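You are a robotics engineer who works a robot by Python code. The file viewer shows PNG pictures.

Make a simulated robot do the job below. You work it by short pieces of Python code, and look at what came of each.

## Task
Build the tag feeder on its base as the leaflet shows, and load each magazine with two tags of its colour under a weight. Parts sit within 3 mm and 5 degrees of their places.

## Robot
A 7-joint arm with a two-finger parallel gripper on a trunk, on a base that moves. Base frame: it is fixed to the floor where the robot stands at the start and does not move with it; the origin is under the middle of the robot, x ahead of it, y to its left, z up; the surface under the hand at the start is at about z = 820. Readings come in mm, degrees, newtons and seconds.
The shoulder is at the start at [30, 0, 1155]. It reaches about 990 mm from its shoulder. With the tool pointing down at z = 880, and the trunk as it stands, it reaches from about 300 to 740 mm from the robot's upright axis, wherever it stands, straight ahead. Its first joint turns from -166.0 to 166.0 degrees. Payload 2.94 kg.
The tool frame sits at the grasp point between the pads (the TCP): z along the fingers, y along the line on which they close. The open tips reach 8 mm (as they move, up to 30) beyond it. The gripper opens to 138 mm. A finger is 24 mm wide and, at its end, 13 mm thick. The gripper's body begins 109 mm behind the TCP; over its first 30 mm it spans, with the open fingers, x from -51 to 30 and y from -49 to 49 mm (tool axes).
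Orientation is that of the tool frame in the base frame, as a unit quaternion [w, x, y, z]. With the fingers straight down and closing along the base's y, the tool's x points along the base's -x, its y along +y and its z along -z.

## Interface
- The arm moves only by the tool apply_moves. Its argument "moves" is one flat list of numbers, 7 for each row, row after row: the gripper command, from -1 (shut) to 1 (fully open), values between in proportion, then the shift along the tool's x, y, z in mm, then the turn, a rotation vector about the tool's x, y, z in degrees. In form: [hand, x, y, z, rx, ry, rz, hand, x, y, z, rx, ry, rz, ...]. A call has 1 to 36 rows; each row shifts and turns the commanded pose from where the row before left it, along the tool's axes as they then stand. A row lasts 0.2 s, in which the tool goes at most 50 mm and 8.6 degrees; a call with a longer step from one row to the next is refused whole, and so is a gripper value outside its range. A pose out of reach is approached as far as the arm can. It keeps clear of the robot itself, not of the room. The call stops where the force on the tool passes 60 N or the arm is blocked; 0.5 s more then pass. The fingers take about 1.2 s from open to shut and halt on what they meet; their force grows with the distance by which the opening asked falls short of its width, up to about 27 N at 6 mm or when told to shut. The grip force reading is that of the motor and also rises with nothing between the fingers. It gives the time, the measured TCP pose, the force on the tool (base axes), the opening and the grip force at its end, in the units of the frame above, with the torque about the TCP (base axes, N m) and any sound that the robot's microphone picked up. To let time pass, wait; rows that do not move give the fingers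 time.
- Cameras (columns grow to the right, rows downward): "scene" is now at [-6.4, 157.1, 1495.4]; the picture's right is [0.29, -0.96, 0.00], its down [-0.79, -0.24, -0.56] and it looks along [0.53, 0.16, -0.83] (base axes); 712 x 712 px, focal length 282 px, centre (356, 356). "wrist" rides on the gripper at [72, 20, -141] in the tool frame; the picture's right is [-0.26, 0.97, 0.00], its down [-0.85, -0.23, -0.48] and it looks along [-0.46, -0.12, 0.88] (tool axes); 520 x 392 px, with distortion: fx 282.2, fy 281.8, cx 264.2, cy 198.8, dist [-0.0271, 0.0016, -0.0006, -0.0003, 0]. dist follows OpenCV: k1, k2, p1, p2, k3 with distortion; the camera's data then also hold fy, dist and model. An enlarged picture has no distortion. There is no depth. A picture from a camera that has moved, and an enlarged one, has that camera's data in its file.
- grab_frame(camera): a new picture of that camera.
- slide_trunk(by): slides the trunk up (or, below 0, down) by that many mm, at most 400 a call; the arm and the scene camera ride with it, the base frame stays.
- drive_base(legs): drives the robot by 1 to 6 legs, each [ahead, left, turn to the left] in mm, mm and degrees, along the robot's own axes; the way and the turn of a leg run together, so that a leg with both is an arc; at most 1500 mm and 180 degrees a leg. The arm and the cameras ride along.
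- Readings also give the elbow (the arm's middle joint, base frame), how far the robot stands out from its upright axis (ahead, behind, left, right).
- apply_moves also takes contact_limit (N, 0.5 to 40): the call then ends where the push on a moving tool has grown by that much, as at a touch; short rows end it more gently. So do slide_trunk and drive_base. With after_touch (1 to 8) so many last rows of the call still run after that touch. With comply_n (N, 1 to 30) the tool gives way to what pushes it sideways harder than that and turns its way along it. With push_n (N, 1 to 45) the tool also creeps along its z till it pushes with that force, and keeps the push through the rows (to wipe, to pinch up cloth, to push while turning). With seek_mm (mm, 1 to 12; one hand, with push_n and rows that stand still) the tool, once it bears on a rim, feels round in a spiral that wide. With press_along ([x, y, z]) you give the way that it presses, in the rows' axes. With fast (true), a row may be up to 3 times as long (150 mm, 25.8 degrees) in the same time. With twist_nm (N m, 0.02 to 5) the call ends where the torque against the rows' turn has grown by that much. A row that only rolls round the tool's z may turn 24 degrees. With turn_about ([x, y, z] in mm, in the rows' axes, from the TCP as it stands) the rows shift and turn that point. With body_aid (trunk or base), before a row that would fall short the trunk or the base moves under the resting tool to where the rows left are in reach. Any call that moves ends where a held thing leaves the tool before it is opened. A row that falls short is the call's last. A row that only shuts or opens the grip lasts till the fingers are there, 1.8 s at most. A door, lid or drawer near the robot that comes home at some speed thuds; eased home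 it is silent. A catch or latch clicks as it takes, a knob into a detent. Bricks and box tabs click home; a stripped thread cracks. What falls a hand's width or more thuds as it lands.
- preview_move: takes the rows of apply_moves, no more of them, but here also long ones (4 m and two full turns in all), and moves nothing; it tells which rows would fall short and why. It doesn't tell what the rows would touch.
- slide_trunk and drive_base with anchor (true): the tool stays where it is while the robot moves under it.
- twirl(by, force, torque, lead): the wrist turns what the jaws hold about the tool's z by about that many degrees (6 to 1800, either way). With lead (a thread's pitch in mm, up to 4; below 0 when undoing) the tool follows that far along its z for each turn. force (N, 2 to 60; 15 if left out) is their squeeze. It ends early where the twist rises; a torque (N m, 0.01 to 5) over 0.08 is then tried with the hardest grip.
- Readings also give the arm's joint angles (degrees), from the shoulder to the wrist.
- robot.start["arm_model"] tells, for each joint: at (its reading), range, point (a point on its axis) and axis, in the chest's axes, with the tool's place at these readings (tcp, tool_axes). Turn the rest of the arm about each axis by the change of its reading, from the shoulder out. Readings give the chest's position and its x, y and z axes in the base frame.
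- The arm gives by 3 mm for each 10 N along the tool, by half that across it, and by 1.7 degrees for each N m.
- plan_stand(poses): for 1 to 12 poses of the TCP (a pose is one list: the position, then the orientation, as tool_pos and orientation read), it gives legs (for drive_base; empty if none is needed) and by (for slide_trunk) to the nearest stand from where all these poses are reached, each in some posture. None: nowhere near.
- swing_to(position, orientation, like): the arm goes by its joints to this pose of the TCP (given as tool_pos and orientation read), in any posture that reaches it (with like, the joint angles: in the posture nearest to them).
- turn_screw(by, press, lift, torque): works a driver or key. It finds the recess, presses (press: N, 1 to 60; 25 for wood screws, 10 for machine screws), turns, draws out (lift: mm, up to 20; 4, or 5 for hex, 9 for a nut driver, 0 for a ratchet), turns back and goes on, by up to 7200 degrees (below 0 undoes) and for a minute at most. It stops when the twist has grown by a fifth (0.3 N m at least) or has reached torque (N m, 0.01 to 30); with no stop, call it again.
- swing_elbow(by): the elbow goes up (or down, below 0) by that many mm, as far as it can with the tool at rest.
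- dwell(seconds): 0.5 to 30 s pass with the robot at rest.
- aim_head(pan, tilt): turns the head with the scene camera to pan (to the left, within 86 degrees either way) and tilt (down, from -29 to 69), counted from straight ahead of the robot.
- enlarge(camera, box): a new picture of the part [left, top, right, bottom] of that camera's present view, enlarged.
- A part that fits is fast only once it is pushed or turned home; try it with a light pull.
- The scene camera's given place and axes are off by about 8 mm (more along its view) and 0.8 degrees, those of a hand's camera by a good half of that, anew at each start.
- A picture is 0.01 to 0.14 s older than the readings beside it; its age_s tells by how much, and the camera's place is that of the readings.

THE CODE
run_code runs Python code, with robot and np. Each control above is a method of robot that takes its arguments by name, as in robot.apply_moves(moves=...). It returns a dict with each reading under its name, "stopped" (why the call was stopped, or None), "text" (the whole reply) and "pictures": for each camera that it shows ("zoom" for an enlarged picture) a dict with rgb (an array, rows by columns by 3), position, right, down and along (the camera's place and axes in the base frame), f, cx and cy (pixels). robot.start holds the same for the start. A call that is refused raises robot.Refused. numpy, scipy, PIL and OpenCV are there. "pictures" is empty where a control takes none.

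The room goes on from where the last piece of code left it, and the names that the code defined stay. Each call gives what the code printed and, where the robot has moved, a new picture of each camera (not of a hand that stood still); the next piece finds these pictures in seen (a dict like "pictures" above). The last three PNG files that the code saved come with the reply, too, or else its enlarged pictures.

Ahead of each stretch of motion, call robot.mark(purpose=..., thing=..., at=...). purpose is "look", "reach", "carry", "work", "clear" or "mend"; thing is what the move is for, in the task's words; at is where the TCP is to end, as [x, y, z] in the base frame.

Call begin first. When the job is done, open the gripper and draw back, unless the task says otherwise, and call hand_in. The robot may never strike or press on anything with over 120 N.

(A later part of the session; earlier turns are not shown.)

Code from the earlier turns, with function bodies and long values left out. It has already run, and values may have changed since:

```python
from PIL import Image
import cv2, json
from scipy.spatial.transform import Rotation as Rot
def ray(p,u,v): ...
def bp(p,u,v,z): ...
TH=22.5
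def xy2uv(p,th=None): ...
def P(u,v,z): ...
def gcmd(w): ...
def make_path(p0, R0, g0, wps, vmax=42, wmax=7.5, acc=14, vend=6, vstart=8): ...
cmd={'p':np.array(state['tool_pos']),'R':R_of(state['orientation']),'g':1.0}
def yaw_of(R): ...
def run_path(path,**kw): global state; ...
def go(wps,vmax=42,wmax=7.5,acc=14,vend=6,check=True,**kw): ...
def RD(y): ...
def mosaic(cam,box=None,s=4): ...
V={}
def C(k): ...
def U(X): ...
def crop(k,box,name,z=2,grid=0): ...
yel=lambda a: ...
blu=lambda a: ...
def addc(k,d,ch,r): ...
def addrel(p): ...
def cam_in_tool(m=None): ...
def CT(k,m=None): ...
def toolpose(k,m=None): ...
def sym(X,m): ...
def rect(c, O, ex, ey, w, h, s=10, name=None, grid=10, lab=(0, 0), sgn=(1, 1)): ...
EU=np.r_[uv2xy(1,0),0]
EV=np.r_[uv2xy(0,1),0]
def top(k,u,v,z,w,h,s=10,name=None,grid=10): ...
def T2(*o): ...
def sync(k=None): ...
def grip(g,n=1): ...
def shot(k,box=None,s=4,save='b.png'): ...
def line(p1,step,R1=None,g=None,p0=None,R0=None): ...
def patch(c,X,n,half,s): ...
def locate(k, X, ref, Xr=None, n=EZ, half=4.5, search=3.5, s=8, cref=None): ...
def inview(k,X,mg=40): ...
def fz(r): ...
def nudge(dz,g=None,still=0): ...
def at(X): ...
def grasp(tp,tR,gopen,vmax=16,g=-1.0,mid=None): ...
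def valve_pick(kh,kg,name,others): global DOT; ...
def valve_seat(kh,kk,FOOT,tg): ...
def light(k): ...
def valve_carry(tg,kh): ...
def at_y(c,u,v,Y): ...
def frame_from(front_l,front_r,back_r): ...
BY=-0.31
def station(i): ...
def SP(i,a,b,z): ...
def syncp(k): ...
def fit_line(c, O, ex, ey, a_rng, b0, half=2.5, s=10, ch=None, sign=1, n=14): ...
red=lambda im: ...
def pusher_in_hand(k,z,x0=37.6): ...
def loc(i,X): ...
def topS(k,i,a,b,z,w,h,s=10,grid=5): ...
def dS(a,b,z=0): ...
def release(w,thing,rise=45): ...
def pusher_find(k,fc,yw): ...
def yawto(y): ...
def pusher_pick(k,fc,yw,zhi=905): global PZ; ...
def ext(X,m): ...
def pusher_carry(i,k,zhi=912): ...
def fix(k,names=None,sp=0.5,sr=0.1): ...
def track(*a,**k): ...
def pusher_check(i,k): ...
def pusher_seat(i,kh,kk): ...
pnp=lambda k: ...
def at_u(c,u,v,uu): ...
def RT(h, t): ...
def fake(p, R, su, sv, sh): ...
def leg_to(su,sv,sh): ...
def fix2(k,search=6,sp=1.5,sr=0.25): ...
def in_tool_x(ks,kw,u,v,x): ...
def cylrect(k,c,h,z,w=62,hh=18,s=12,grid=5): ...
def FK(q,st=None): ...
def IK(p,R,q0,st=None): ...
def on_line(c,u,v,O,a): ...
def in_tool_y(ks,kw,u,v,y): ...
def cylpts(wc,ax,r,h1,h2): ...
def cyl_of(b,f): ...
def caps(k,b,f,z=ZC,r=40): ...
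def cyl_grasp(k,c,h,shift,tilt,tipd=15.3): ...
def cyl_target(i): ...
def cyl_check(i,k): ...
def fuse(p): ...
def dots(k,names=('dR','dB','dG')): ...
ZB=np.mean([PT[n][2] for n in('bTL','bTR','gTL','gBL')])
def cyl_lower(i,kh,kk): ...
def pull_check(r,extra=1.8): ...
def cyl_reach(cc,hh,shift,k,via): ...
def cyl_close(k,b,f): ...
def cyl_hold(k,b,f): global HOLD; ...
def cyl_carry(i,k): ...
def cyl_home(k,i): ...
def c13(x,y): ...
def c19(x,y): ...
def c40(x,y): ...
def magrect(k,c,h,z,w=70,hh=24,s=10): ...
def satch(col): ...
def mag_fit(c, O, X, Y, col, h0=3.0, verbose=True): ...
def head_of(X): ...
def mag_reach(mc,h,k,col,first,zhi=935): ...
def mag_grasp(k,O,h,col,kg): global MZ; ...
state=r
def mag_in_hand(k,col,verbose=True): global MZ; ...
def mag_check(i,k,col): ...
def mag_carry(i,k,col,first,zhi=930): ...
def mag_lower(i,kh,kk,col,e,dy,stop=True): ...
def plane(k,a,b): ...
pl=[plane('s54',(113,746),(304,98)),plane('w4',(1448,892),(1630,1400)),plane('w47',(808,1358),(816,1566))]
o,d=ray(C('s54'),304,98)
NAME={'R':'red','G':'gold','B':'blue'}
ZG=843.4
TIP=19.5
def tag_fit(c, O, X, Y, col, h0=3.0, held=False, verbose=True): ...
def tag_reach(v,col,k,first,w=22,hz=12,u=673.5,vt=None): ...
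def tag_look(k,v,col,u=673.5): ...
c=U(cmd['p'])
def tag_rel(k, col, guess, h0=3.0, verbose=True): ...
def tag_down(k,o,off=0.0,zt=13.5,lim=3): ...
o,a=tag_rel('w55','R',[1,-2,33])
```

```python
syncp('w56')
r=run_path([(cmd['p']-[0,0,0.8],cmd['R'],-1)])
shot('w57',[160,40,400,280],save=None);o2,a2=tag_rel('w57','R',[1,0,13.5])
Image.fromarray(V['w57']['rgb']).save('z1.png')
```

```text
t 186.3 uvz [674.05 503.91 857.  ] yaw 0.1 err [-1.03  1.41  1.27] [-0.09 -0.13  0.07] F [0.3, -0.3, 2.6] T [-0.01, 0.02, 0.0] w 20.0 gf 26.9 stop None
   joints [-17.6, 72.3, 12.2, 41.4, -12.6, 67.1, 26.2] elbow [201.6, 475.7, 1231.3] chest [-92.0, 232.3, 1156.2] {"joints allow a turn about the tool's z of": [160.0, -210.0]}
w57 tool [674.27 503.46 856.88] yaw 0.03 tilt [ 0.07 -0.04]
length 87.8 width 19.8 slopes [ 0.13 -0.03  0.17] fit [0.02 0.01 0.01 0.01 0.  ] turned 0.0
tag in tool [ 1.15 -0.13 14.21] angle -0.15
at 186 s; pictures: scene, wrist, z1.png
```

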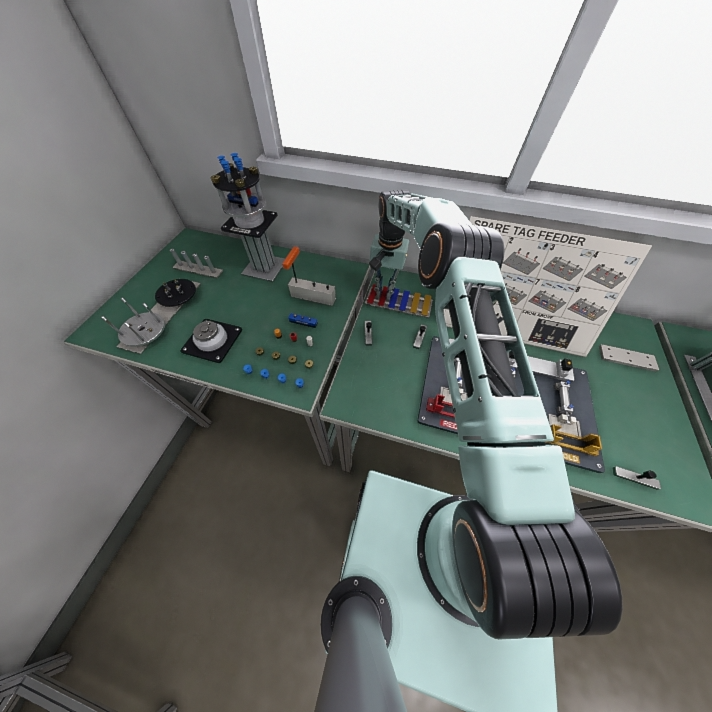

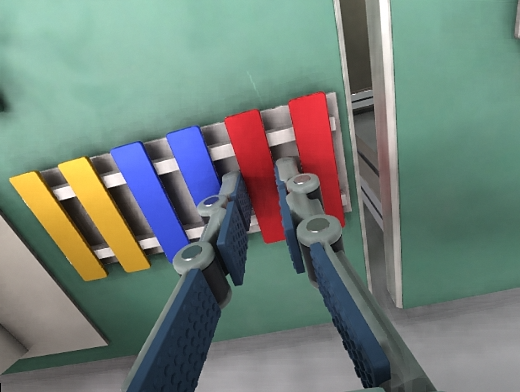

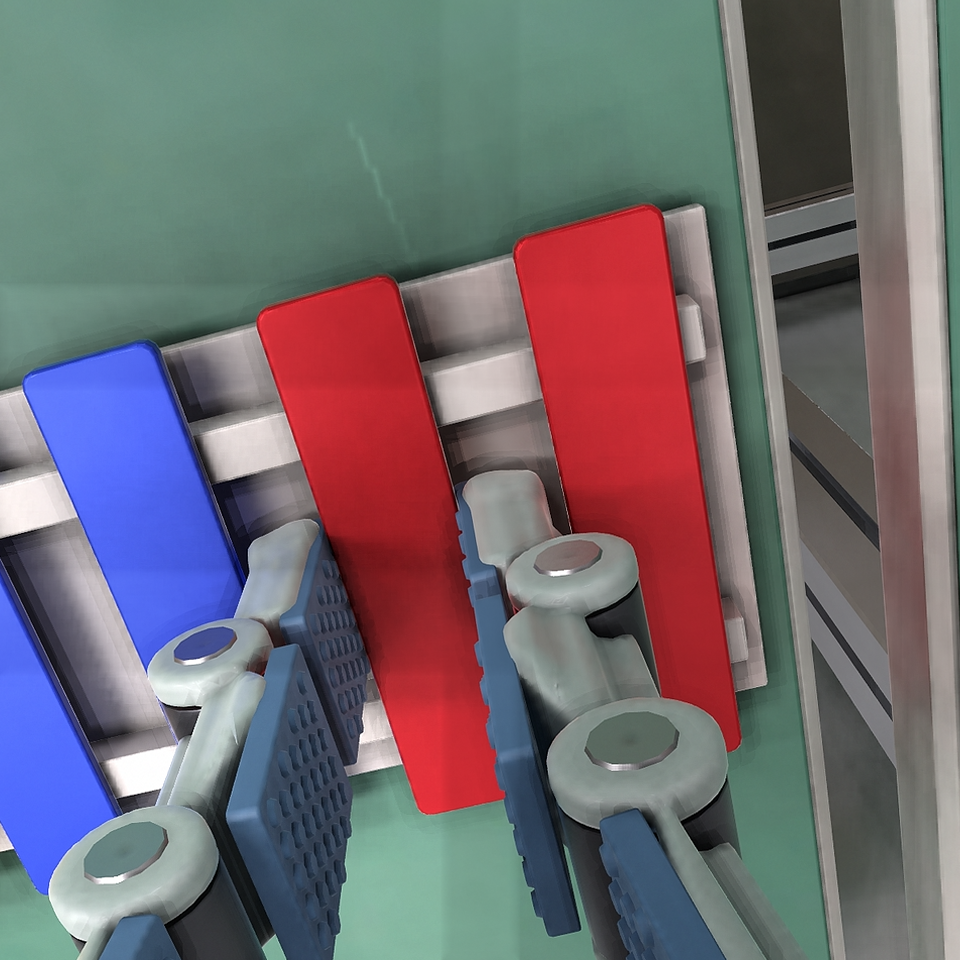

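```python
HP=BY-90
def tag_carry(i,col,k,o,via=[],hz=48):
    c=U(cmd['p']);Rp=RD(HP);d=Rp.apply([o[0],o[1],0])
    H=SP(i,0,0,ZB+hz+3+o[2])-d;T=np.r_[H[:2],ZB+11.5+TIP]
    robot.mark(purpose='carry',thing=NAME[col]+' tag',at=at(T))
    go([(P(c[0],c[1],922),cmd['R'],-1,34)]+via+[(np.r_[H[:2],926],Rp,-1,18),(H,Rp,-1)],vend=4)
    shot(k,save=None);dots(k);fix2(k,4,0.7,0.12)
    return tag_rel(k,col,o)
syncp('w57')
o3,a3=tag_carry(0,'R','w58',o2)
Image.fromarray(V['w58']['rgb']).resize((1040,784)).save('z2.png')
Image.fromarray(np.vstack([topS('w58',0,0,0,ZB+z,72,26,9,5) for z in (10,40)])).save('z1.png')
```

```text
t 190.1 uvz [329.36 250.31 901.2 ] yaw -90.58 err [-2.42  0.8  -4.28] [ 0.25 -0.03 -0.27] F [0.3, 0.3, -0.7] T [-0.03, -0.02, 0.03] w 20.0 gf 27.0 stop None
   joints [-7.6, 17.6, -8.0, 142.2, 7.8, 20.5, 83.2] elbow [61.9, 309.6, 1488.6] chest [-91.9, 232.4, 1156.7] {"joints allow a turn about the tool's z of": [150.0, -330.0]}
w58 tool [329.13 250.8  901.65] yaw -90.69 tilt [0.01 0.3 ]
w58 n 17 DV [ 0.51 -0.46  0.07  0.06 -0.01  0.05] err mean 0.65 max 2.5
w58 tool [329.57 250.29 901.64] yaw -90.65 tilt [0.16 0.32]
length 87.8 width 19.59 slopes [-1.04 -1.24  2.55] fit [0.02 0.02 0.3  0.04 0.01] turned 0.0
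tag in tool [ 1.56 -0.47 12.01] angle 1.14
at 190 s; pictures: scene, wrist, z2.png, z1.png
```

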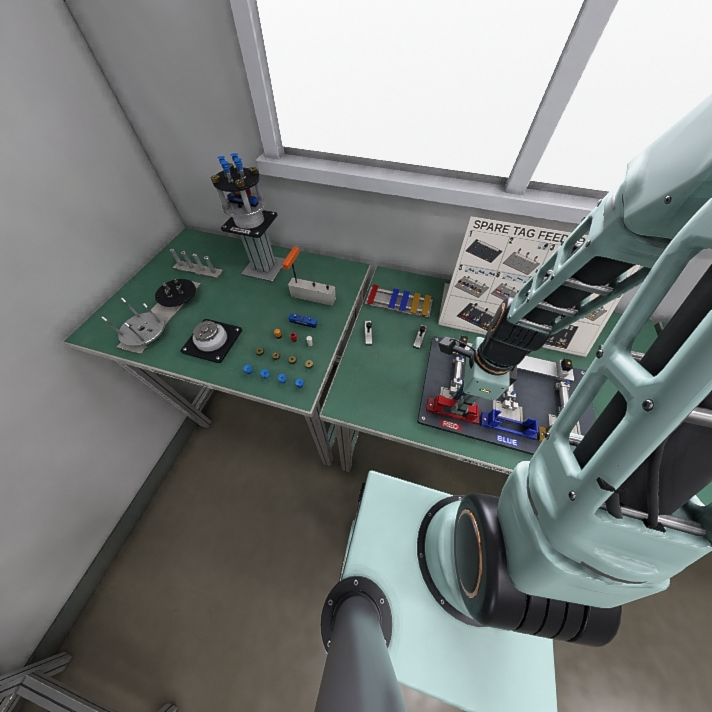

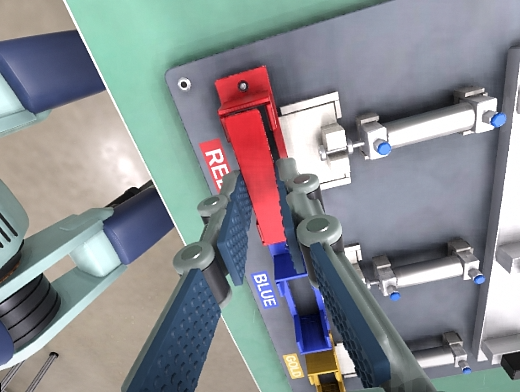

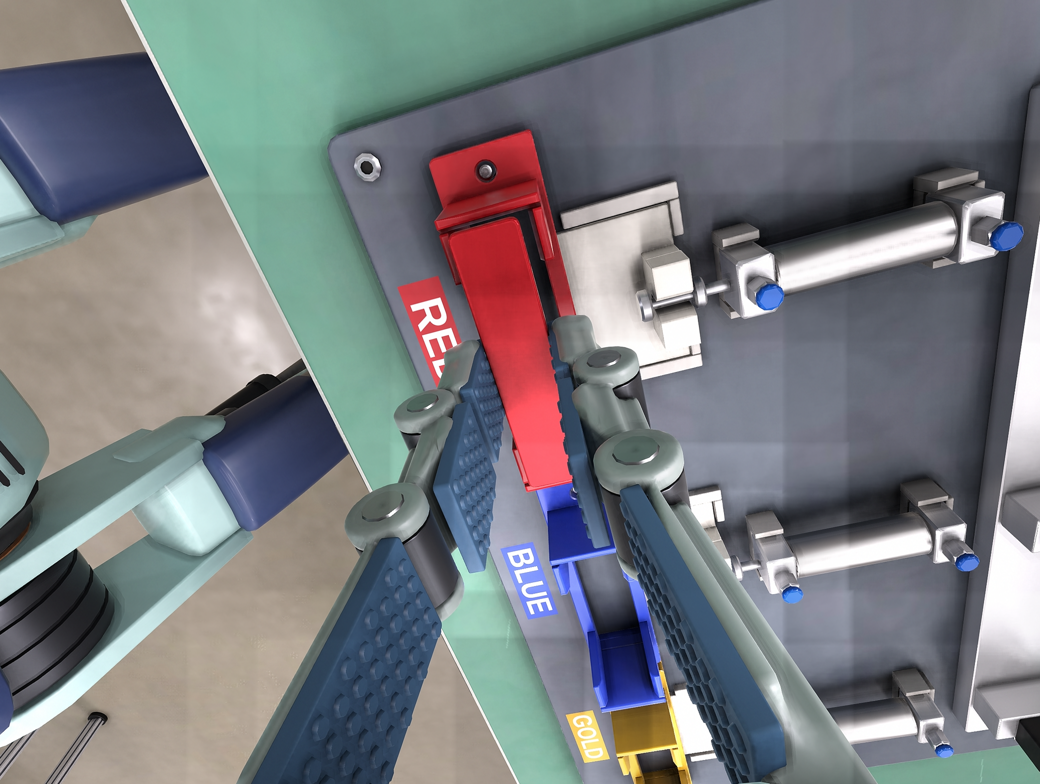

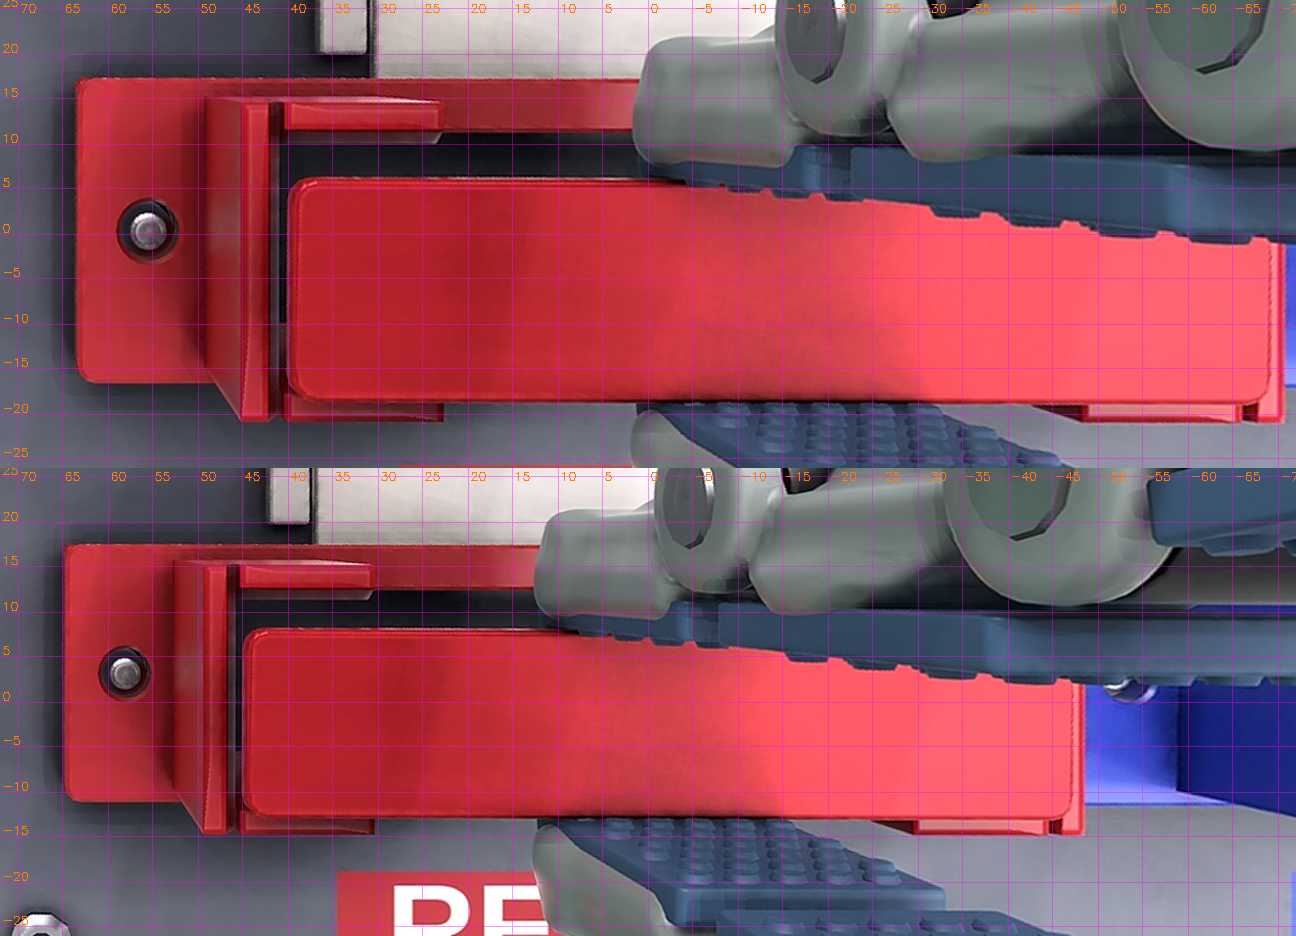

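```python
def mag_near(k,i,col,verbose=True):
    c=C(k);ch=satch(col);O=SP(i,0,0,ZB+10);A=dS(1,0,0);B=dS(0,1,0);da=db=0
    for h in (2.0,1.0):
        Q=O+A*da+B*db
        k1,e1=fit_line(c,Q,B,A,(51,60),16.9,h,ch=ch,sign=-1,n=8)
        k2,e2=fit_line(c,Q,B,A,(52,60),-16.9,h,ch=ch,sign=1,n=8)
        k3,e3=fit_line(c,Q,A,B,(-10,10),62.9,h,ch=ch,sign=-1,n=10)
        p,m=np.polyval(k1,56),np.polyval(k2,56);da+=(p+m)/2;db+=k3[1]-62.9-0.25
    if verbose: print('magazine at',round(da,2),round(db,2),'width',round(p-m,2),'end slope',round(np.degrees(k3[0]),2),np.array([e1,e2,e3]))
    return da,db
def tag_err(k,i,col,o,a):
    p,R=toolpose(k);da,db=mag_near(k,i,col);e=loc(i,p+R.apply(o+[0,0,3]))-[da,db,ZB];dy=yaw_of(R)-TH-a-HP
    print('tag bottom',e,'yaw',round(dy,2));return e,dy
def tag_over(k,o,a,name='z1.png'):
    t=np.radians(a);X=np.array([np.cos(t),np.sin(t),0]);Y=np.array([-np.sin(t),np.cos(t),0])
    im=rect(CT(k),o,-X,-Y,52,18,12,None,0)
    cv2.rectangle(im,(int((52-44)*12),int(8*12)),(int((52+44)*12),int(28*12)),(0,255,0),1);return im
e,dy=tag_err('w58',0,'R',o2,a2)
Image.fromarray(np.vstack([tag_over('w57',o2,a2),tag_over('w58',o2,a2)])).save('z1.png')
```

```text
magazine at 0.33 0.53 width 34.15 end slope 0.41 [0.04 0.01 0.11]
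tag bottom [-2.    1.21 44.17] yaw -0.19
at 190 s; pictures: z1.png
```

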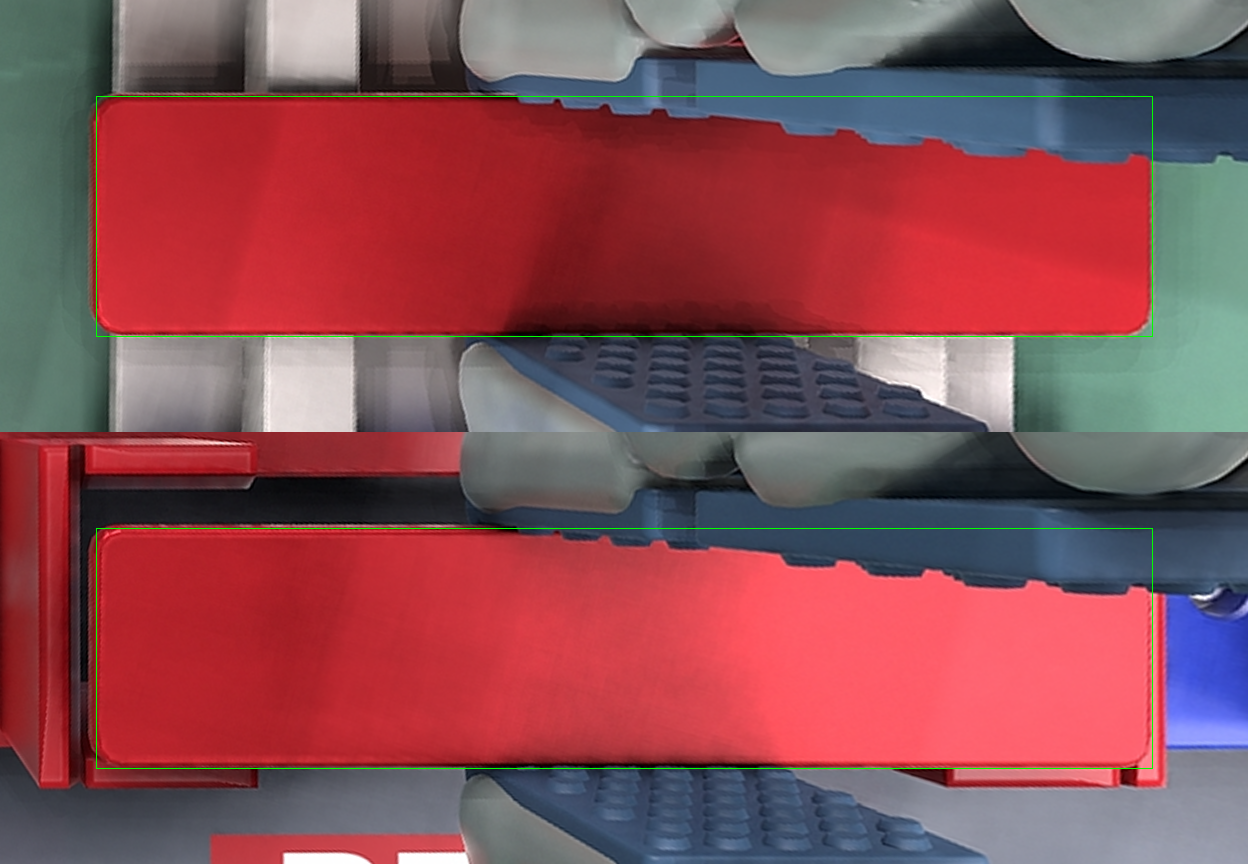

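```python
OFF=np.zeros(3)
def syncp(k):
    global OFF
    p,R=toolpose(k);dy=yaw_of(R)-yaw_of(cmd['R']);OFF=OFF+(p-cmd['p']);cmd.update(p=p,R=Rot.from_euler('z',dy,degrees=True)*cmd['R'])
def unsync():
    global OFF
    print('offset',xy2uv(OFF),round(OFF[2],2));cmd['p']=cmd['p']-OFF;OFF=np.zeros(3)
def tag_lower(i,col,kh,kk,o,a,e,dy,tipz=11.3):
    syncp(kh);Rn=Rot.from_euler('z',-dy,degrees=True)*cmd['R'] if abs(dy)>0.4 else cmd['R']
    A=cmd['p']+dS(-e[0],-e[1],min(-0.3,44-e[2]));T=np.r_[A[:2],ZB+tipz+TIP]
    r=run_path(line(A,2.0,R1=Rn)+line(A-[0,0,8],2.7,p0=A,R0=Rn)+line(T,4,p0=A-[0,0,8],R0=Rn),contact_limit=3)
    shot(kk,[120,0,440,290],save=None);fix(kk,None,0.7,0.12);Image.fromarray(V[kk]['rgb']).save('z1.png');return tag_err(kk,i,col,o,a)
OFF=1.3*EU+0.25*EV+np.array([0,0,2.9])
e2,dy2=tag_lower(0,'R','w58','w59',o2,a2,e,dy)
```

```text
t 192.7 uvz [332.32 249.09 871.4 ] yaw -90.48 err [0.69 0.3  0.33] [ 0.25 -0.03  0.16] F [-0.4, -0.5, 0.4] T [0.02, -0.02, 0.03] w 20.0 gf 26.9 stop None
   joints [-5.1, 23.5, -5.7, 141.8, 10.1, 14.9, 80.5] elbow [94.3, 322.5, 1472.1] chest [-91.8, 232.4, 1156.7] {"joints allow a turn about the tool's z of": [150.0, -330.0]}
w59 tool [331.59 249.18 871.54] yaw -90.56 tilt [0.04 0.31]
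w59 n 3 DV [ 0.46 -0.26  0.11 -0.04 -0.04 -0.01] err mean 1.29 max 2.4
w59 tool [331.96 248.64 871.71] yaw -90.57 tilt [0.18 0.22]
magazine at 0.45 0.43 width 34.12 end slope 0.41 [0.01 0.01 0.13]
tag bottom [ 0.28 -0.36 14.23] yaw -0.11
at 193 s; pictures: scene, wrist, z1.png
```

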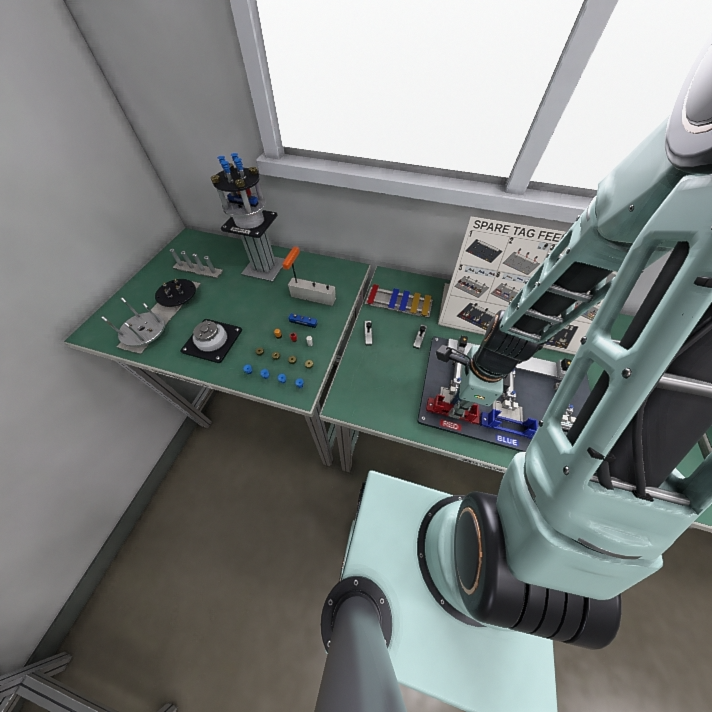

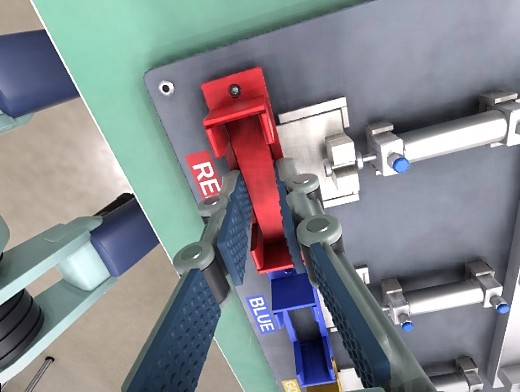

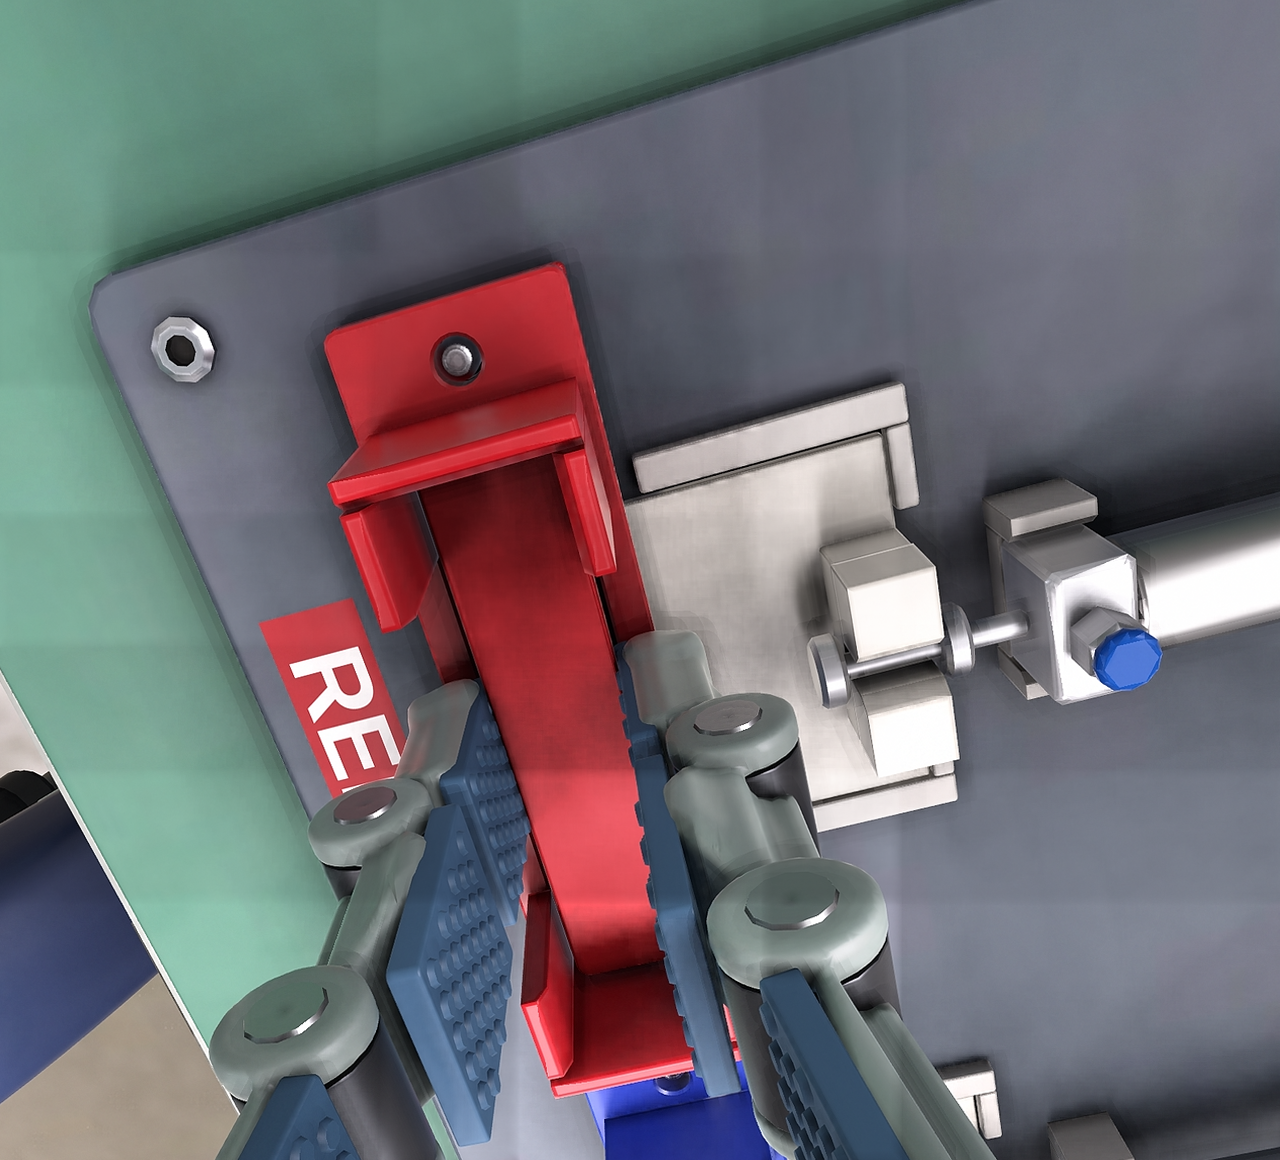

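```python
def tag_let(i,col,k,w=28):
    robot.mark(purpose='clear',thing=NAME[col]+' tag',at=at(np.array(state['tool_pos'])+[0,0,50]))
    r=grip(gcmd(w));shot(k,[120,0,440,290],save=None);fix(k,None,0.7,0.12);Image.fromarray(V[k]['rgb']).save('z1.png');return r
r=tag_let(0,'R','w60');print(r['text'])
Image.fromarray(np.vstack([topS('w60',0,0,0,ZB+z,72,22,9,5) for z in (3,)])).save('z2.png')
```

```text
t 193.3 uvz [332.23 249.13 871.5 ] yaw -90.48 err [0.59 0.3  0.43] [ 0.25 -0.03  0.16] F [0.0, -0.2, -0.4] T [-0.01, -0.02, 0.0] w 27.9 gf 0.1 stop None
   joints [-5.1, 23.5, -5.7, 141.8, 10.1, 14.9, 80.5] elbow [92.8, 321.7, 1472.4] chest [-91.8, 232.4, 1156.7] {'mean force': [-0.11, -0.37, 0.12], "joints allow a turn about the tool's z of": [150.0, -330.0]}
w60 tool [331.5  249.18 871.68] yaw -90.56 tilt [0.05 0.32]
w60 n 3 DV [ 0.51 -0.23  0.1  -0.03 -0.05 -0.01] err mean 1.26 max 2.3
w60 tool [331.95 248.65 871.83] yaw -90.57 tilt [0.2  0.22]
time_s: 193.3
tool_pos: [211.6, 357.3, 871.5]
orientation: [-0.001, 0.559, 0.829, 0.002]
ft_force: [0.0, -0.2, -0.4]
mean force: [-0.11, -0.37, 0.12]
torque: [-0.01, -0.02, 0.0]
width: 27.9
grip_force: 0.1
joint angles: [-5.1, 23.5, -5.7, 141.8, 10.1, 14.9, 80.5]
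elbow: [92.8, 321.7, 1472.4]
joints allow a turn about the tool's z of: [150.0, -330.0]
trunk travel left (down, up): [-376.0, 77.0]
robot x, y, heading: [-90.5, 233.9, 22.3]
stands out: [375.0, 283.0, 283.0, 283.0]
chest position: [-91.8, 232.4, 1156.7]
chest axes: [[0.925, 0.3799, 0.0], [-0.3799, 0.925, 0.0], [0.0, 0.0, 1.0]]
head pan, tilt: [16.7, 56.1]
at 193 s; pictures: scene, wrist, z1.png, z2.png
```

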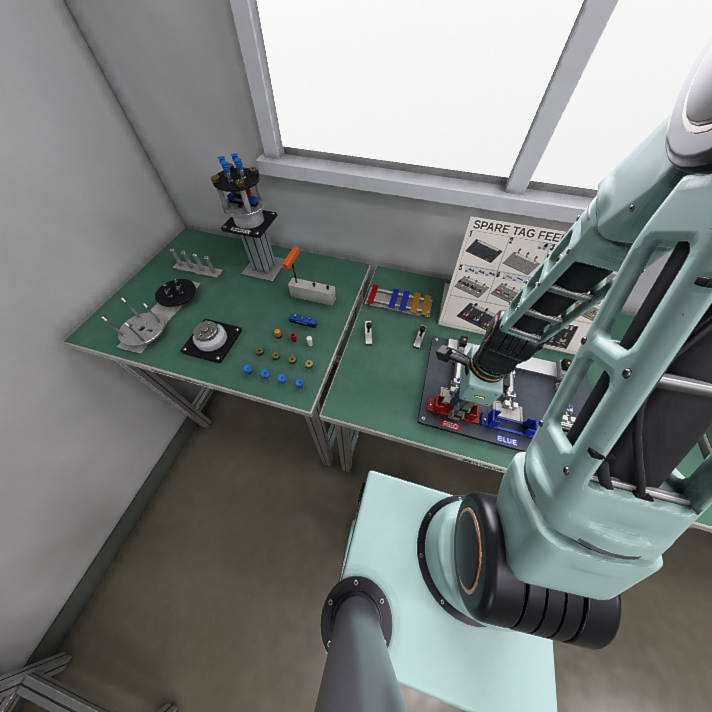

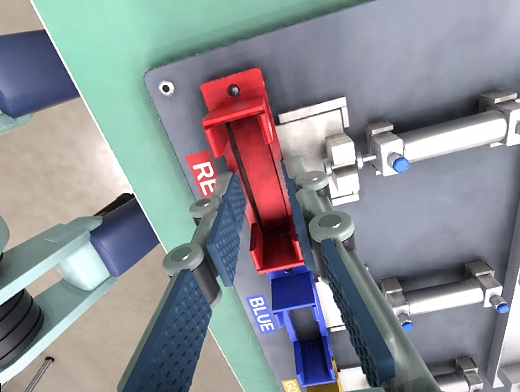

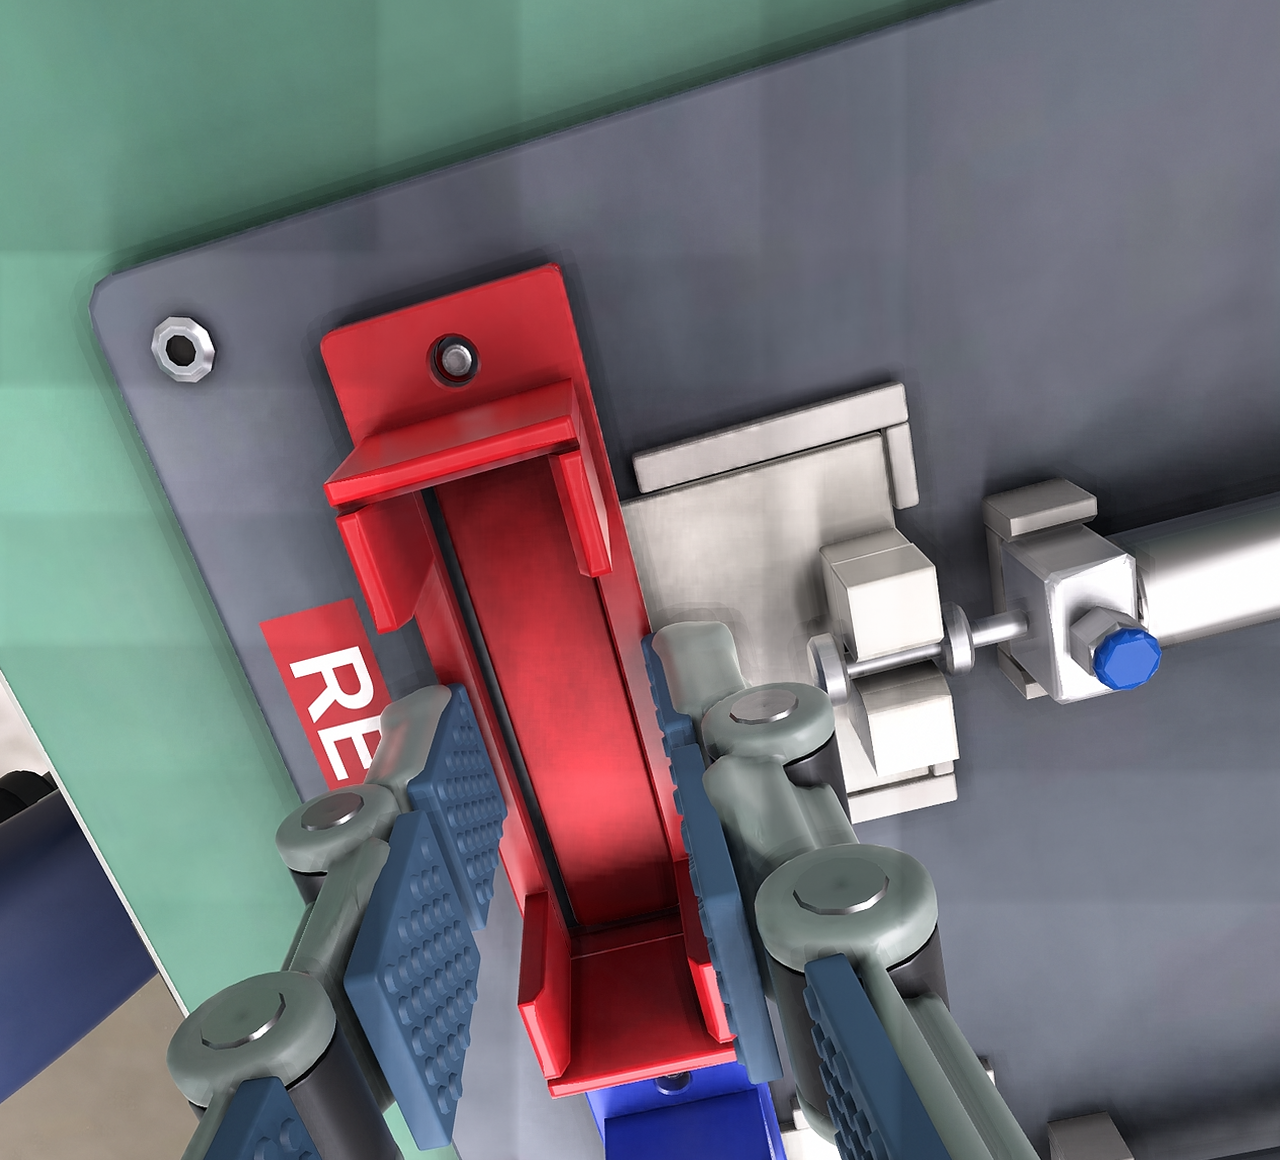

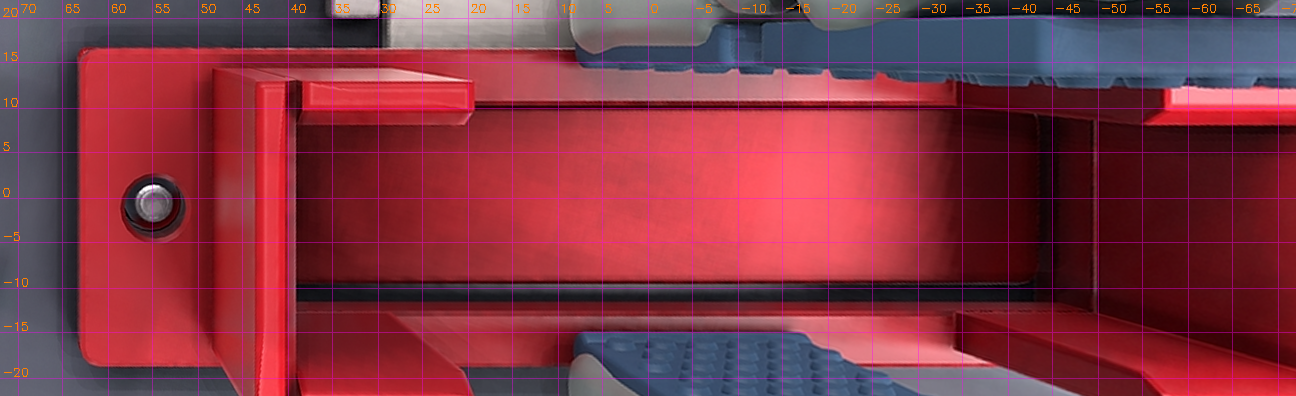

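```python
def tag_reach(v,col,k,w=21.6,hz=11,u=673.0,vt=None,via=[]):
    unsync();c=U(cmd['p']);T=P(u,v,ZG-6+TIP);robot.mark(purpose='reach',thing=NAME[col]+' tag',at=at(T))
    go([(P(c[0],c[1],928),cmd['R'],cmd['g'],22)]+via+[(P(u,v,918),RD(-0.35),gcmd(w),24),(P(u,v,ZG+TIP+hz),RD(-0.35),gcmd(w))],vend=4)
    shot(k,save=None);p,R=toolpose(k)
    o,a=tag_rel(k,col,R.inv().apply(P(673,v if vt is None else vt,ZG-0.7)-p));print('tag at',U(p+R.apply(o)))
    t=np.radians(a);Image.fromarray(rect(CT(k),o,[np.sin(t),-np.cos(t),0],[np.cos(t),np.sin(t),0],55,50,7,None,5)).save('z1.png')
    return o,a
o,a=tag_reach(433.8,'B','w61')
```

```text
offset [-0.42  1.89] -0.94
t 197.4 uvz [672.52 436.46 875.1 ] yaw -0.13 err [-1.46  2.28  1.2 ] [ 0.4  -0.27  0.22] F [0.1, 0.2, -0.2] T [0.01, -0.01, -0.02] w 22.2 gf 0.1 stop None
   joints [-11.0, 64.4, 12.2, 54.6, -12.5, 61.7, 22.1] elbow [216.7, 434.6, 1283.2] chest [-91.7, 232.5, 1156.1] {"joints allow a turn about the tool's z of": [170.0, -210.0]}
w61 tool [672.79 436.72 874.92] yaw -0.1 tilt [0.26 0.39]
length 87.8 width 19.87 slopes [ 0.09 -0.05  0.12] fit [0.01 0.01 0.01 0.02 0.02] turned -0.0
tag in tool [ 0.07 -2.53 32.89] angle 0.19
tag at [672.94 434.35 842.02]
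at 197 s; pictures: scene, wrist, z1.png
```

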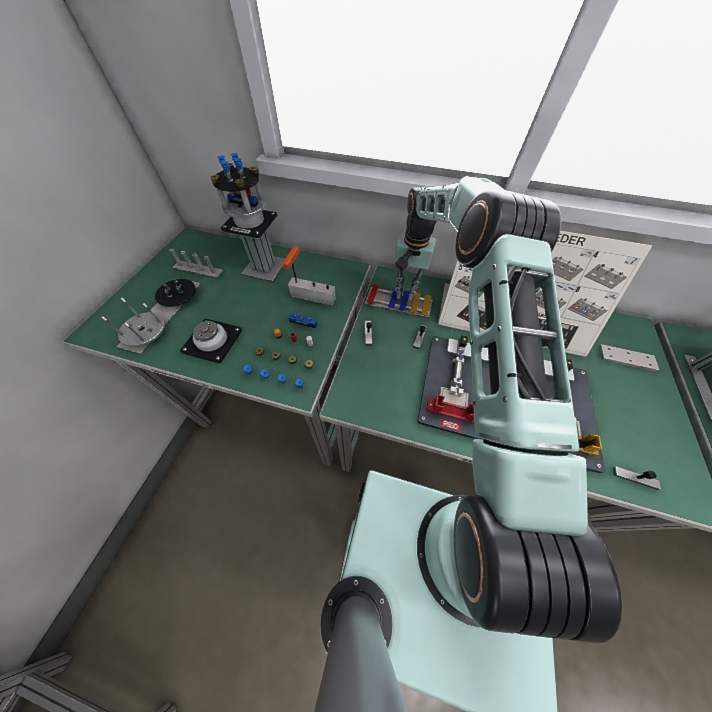

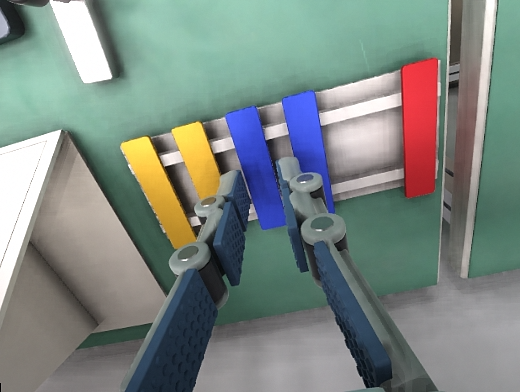

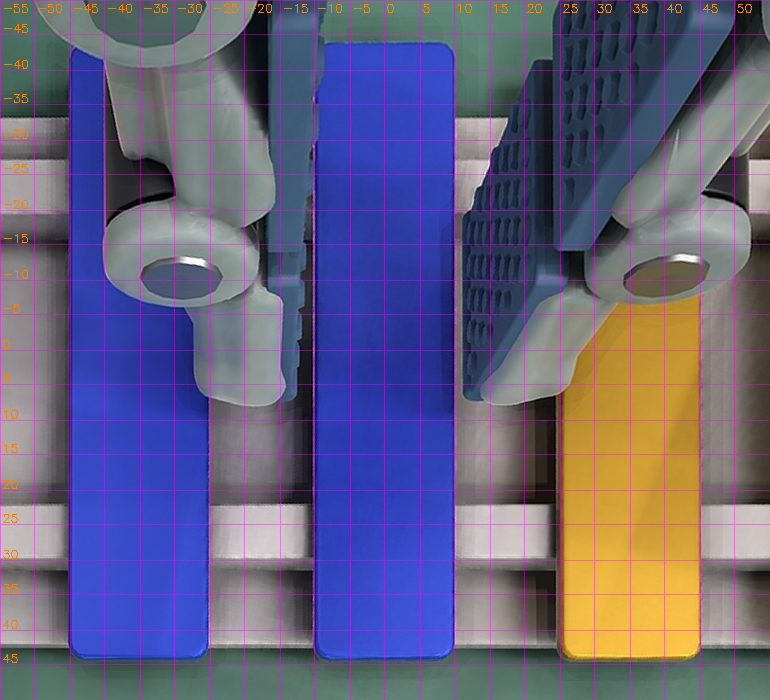

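```python
def tag_grasp(k,kg,col,o,off=0.0,zt=14.2):
    r=tag_down(k,o,off,zt)
    shot(kg,[160,40,400,280],save=None);o2,a2=tag_rel(kg,col,[0,off,14.2],verbose=False);print('before grip',o2,round(a2,2))
    if r['stopped'] or o2[2]>15.6:
        Image.fromarray(V[kg]['rgb']).save('z1.png');return None,None
    r=grip(-1);shot(kg,[160,40,400,280],save=None);o2,a2=tag_rel(kg,col,[o2[0],0,o2[2]])
    Image.fromarray(tag_over(kg,o2,a2)).save('z1.png');assert 17<r['width']<21.5
    return o2,a2
o2,a2=tag_grasp('w61','w62','B',o,off=-0.6,zt=13.8)
```

```text
t 199.3 uvz [673.79 434.31 855.6 ] yaw -0.13 err [ 1.03 -0.26 -0.22] [ 0.4  -0.27 -0.03] F [-0.6, -0.2, -0.5] T [-0.03, -0.02, 0.0] w 22.2 gf 0.1 stop None
   joints [-11.0, 66.1, 11.9, 54.4, -12.5, 60.2, 21.9] elbow [218.6, 439.2, 1271.8] chest [-91.8, 232.4, 1156.1] {"joints allow a turn about the tool's z of": [170.0, -210.0]}
w62 tool [673.55 434.33 856.02] yaw -0.15 tilt [0.27 0.38]
before grip [ 0.47 -0.36 14.39] 0.16
t 199.9 uvz [673.83 434.4  855.8 ] yaw -0.13 err [ 1.03 -0.16 -0.02] [ 0.4  -0.27 -0.03] F [-1.0, -0.6, 0.4] T [0.0, 0.02, 0.01] w 19.8 gf 26.5 stop None
   joints [-11.0, 66.1, 12.0, 54.4, -12.5, 60.2, 21.9] elbow [218.6, 439.2, 1271.8] chest [-91.9, 232.4, 1156.1] {'mean force': [0.05, -0.04, -0.02], "joints allow a turn about the tool's z of": [170.0, -210.0]}
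w62 tool [673.56 434.42 856.24] yaw -0.15 tilt [0.28 0.39]
length 87.8 width 19.9 slopes [ 0.14 -0.05  0.17] fit [0.02 0.01 0.01 0.01 0.02] turned -0.0
tag in tool [ 0.59 -0.15 14.58] angle -0.15
at 200 s; pictures: scene, wrist, z1.png
```

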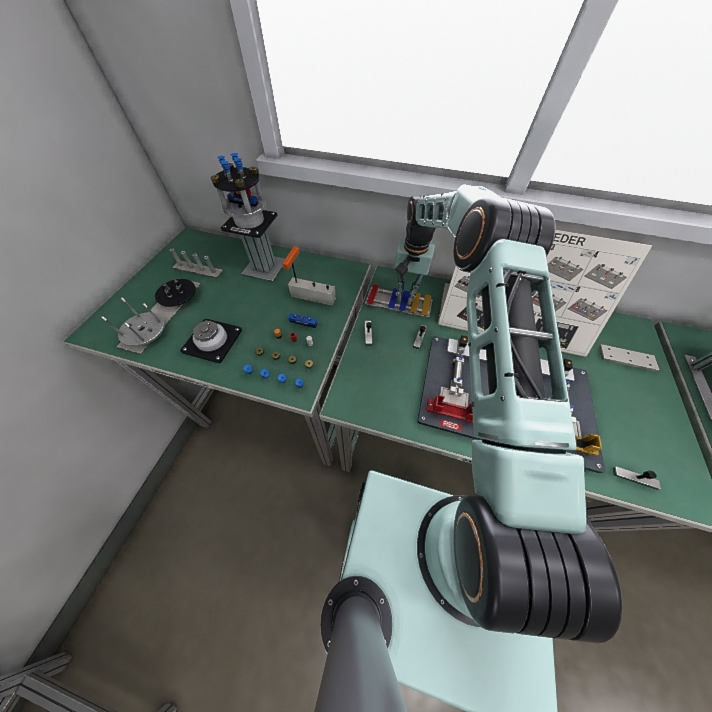

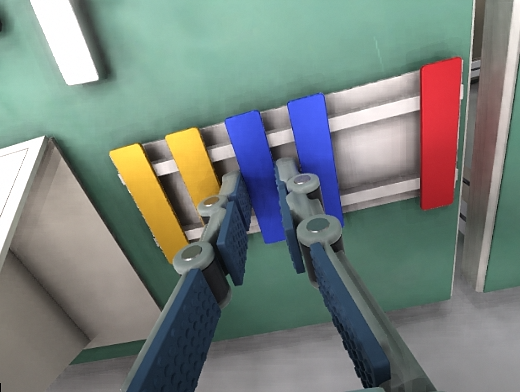

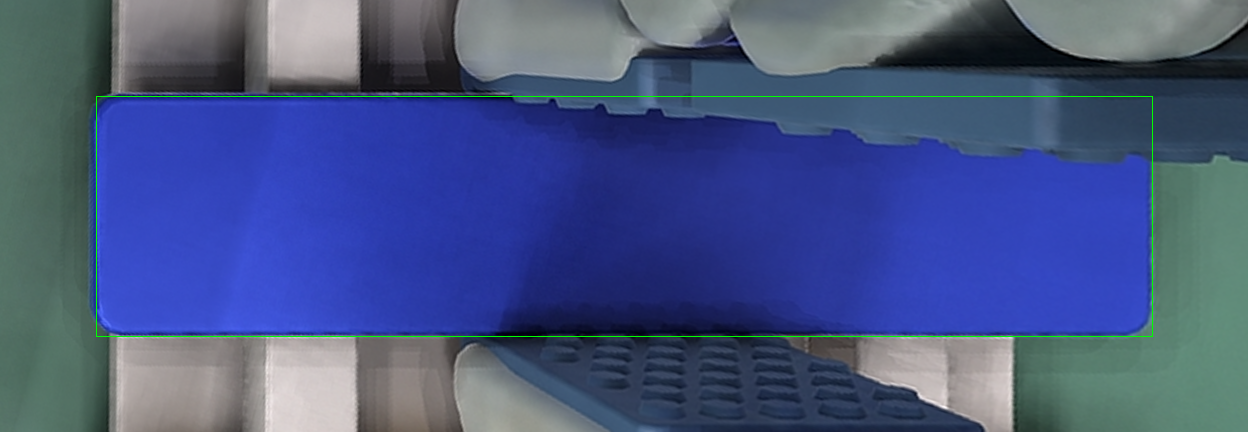

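```python
BODY=np.array([[x,y,z] for x,y,z in [(44,10,17),(44,-10,17),(-44,10,17),(-44,-10,17),(14,36,-14),(14,-36,-14),(-14,36,-14),(-14,-36,-14),(30,49,-109),(30,-49,-109),(-30,49,-109),(-30,-49,-109),(0,-49,-109),(-51,25,-109),(-51,-25,-109),(100,35,-140),(100,5,-140),(-30,-49,-180),(30,-49,-180)]],float)
def leaf_gap(path):
    m=1e9
    for p,R,g in path:
        X=np.array([U(x) for x in p+R.apply(BODY)])
        dn=(612+0.58*(X[:,2]-830)-X[:,0])*0.865;dv=X[:,1]-316.5
        d=np.where((dn>0)&(dv>0),np.hypot(dn,dv),np.maximum(dn,dv));m=min(m,d.min())
    return round(m,1)
def tag_carry(i,col,k,o,a,via=[],hz=50):
    unsync();c=U(cmd['p']);Rp=RD(HP+a);d=Rp.apply([o[0],o[1],0])
    H=SP(i,0,0,ZB+hz+3+o[2])-d;T=np.r_[H[:2],ZB+12+TIP]
    robot.mark(purpose='carry',thing=NAME[col]+' tag',at=at(T))
    w=[(P(c[0],c[1],922),cmd['R'],-1,34)]+via+[(np.r_[H[:2],927],Rp,-1,18),(H,Rp,-1)]
    gap=leaf_gap(make_path(cmd['p'],cmd['R'],cmd['g'],w));print('leaflet gap',gap);assert gap>5
    go(w,vend=4)
    shot(k,save=None);dots(k);fix2(k,4,0.7,0.12)
    Image.fromarray(tag_over(k,o,a)).save('z1.png');Image.fromarray(topS(k,i,0,0,ZB+10,72,26,9,5)).save('z2.png')
    return tag_err(k,i,col,o,a)
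e,dy=tag_carry(1,'B','w63',o2,a2)
```

```text
offset [-0.21  2.92] 1.02
leaflet gap 31.5
t 203.7 uvz [329.41 120.3  907.1 ] yaw -90.74 err [-2.28  2.4  -0.75] [ 0.16  0.03 -0.27] F [-0.7, 0.8, 0.2] T [-0.01, 0.01, 0.02] w 19.8 gf 26.9 stop None
   joints [14.8, 19.3, -9.5, 137.4, 8.4, 23.7, 59.0] elbow [89.5, 259.8, 1487.3] chest [-91.7, 232.5, 1156.4] {"joints allow a turn about the tool's z of": [170.0, -300.0]}
w63 tool [329.21 120.61 906.6 ] yaw -90.76 tilt [0.01 0.21]
w63 n 12 DV [ 0.17 -0.29 -0.55  0.02 -0.02  0.05] err mean 0.27 max 1.1
w63 tool [329.38 120.28 906.03] yaw -90.71 tilt [0.11 0.2 ]
magazine at -0.15 -0.21 width 34.18 end slope 0.05 [0.02 0.   0.02]
tag bottom [-1.06  3.34 48.18] yaw -0.24
at 204 s; pictures: scene, wrist, z1.png, z2.png
```

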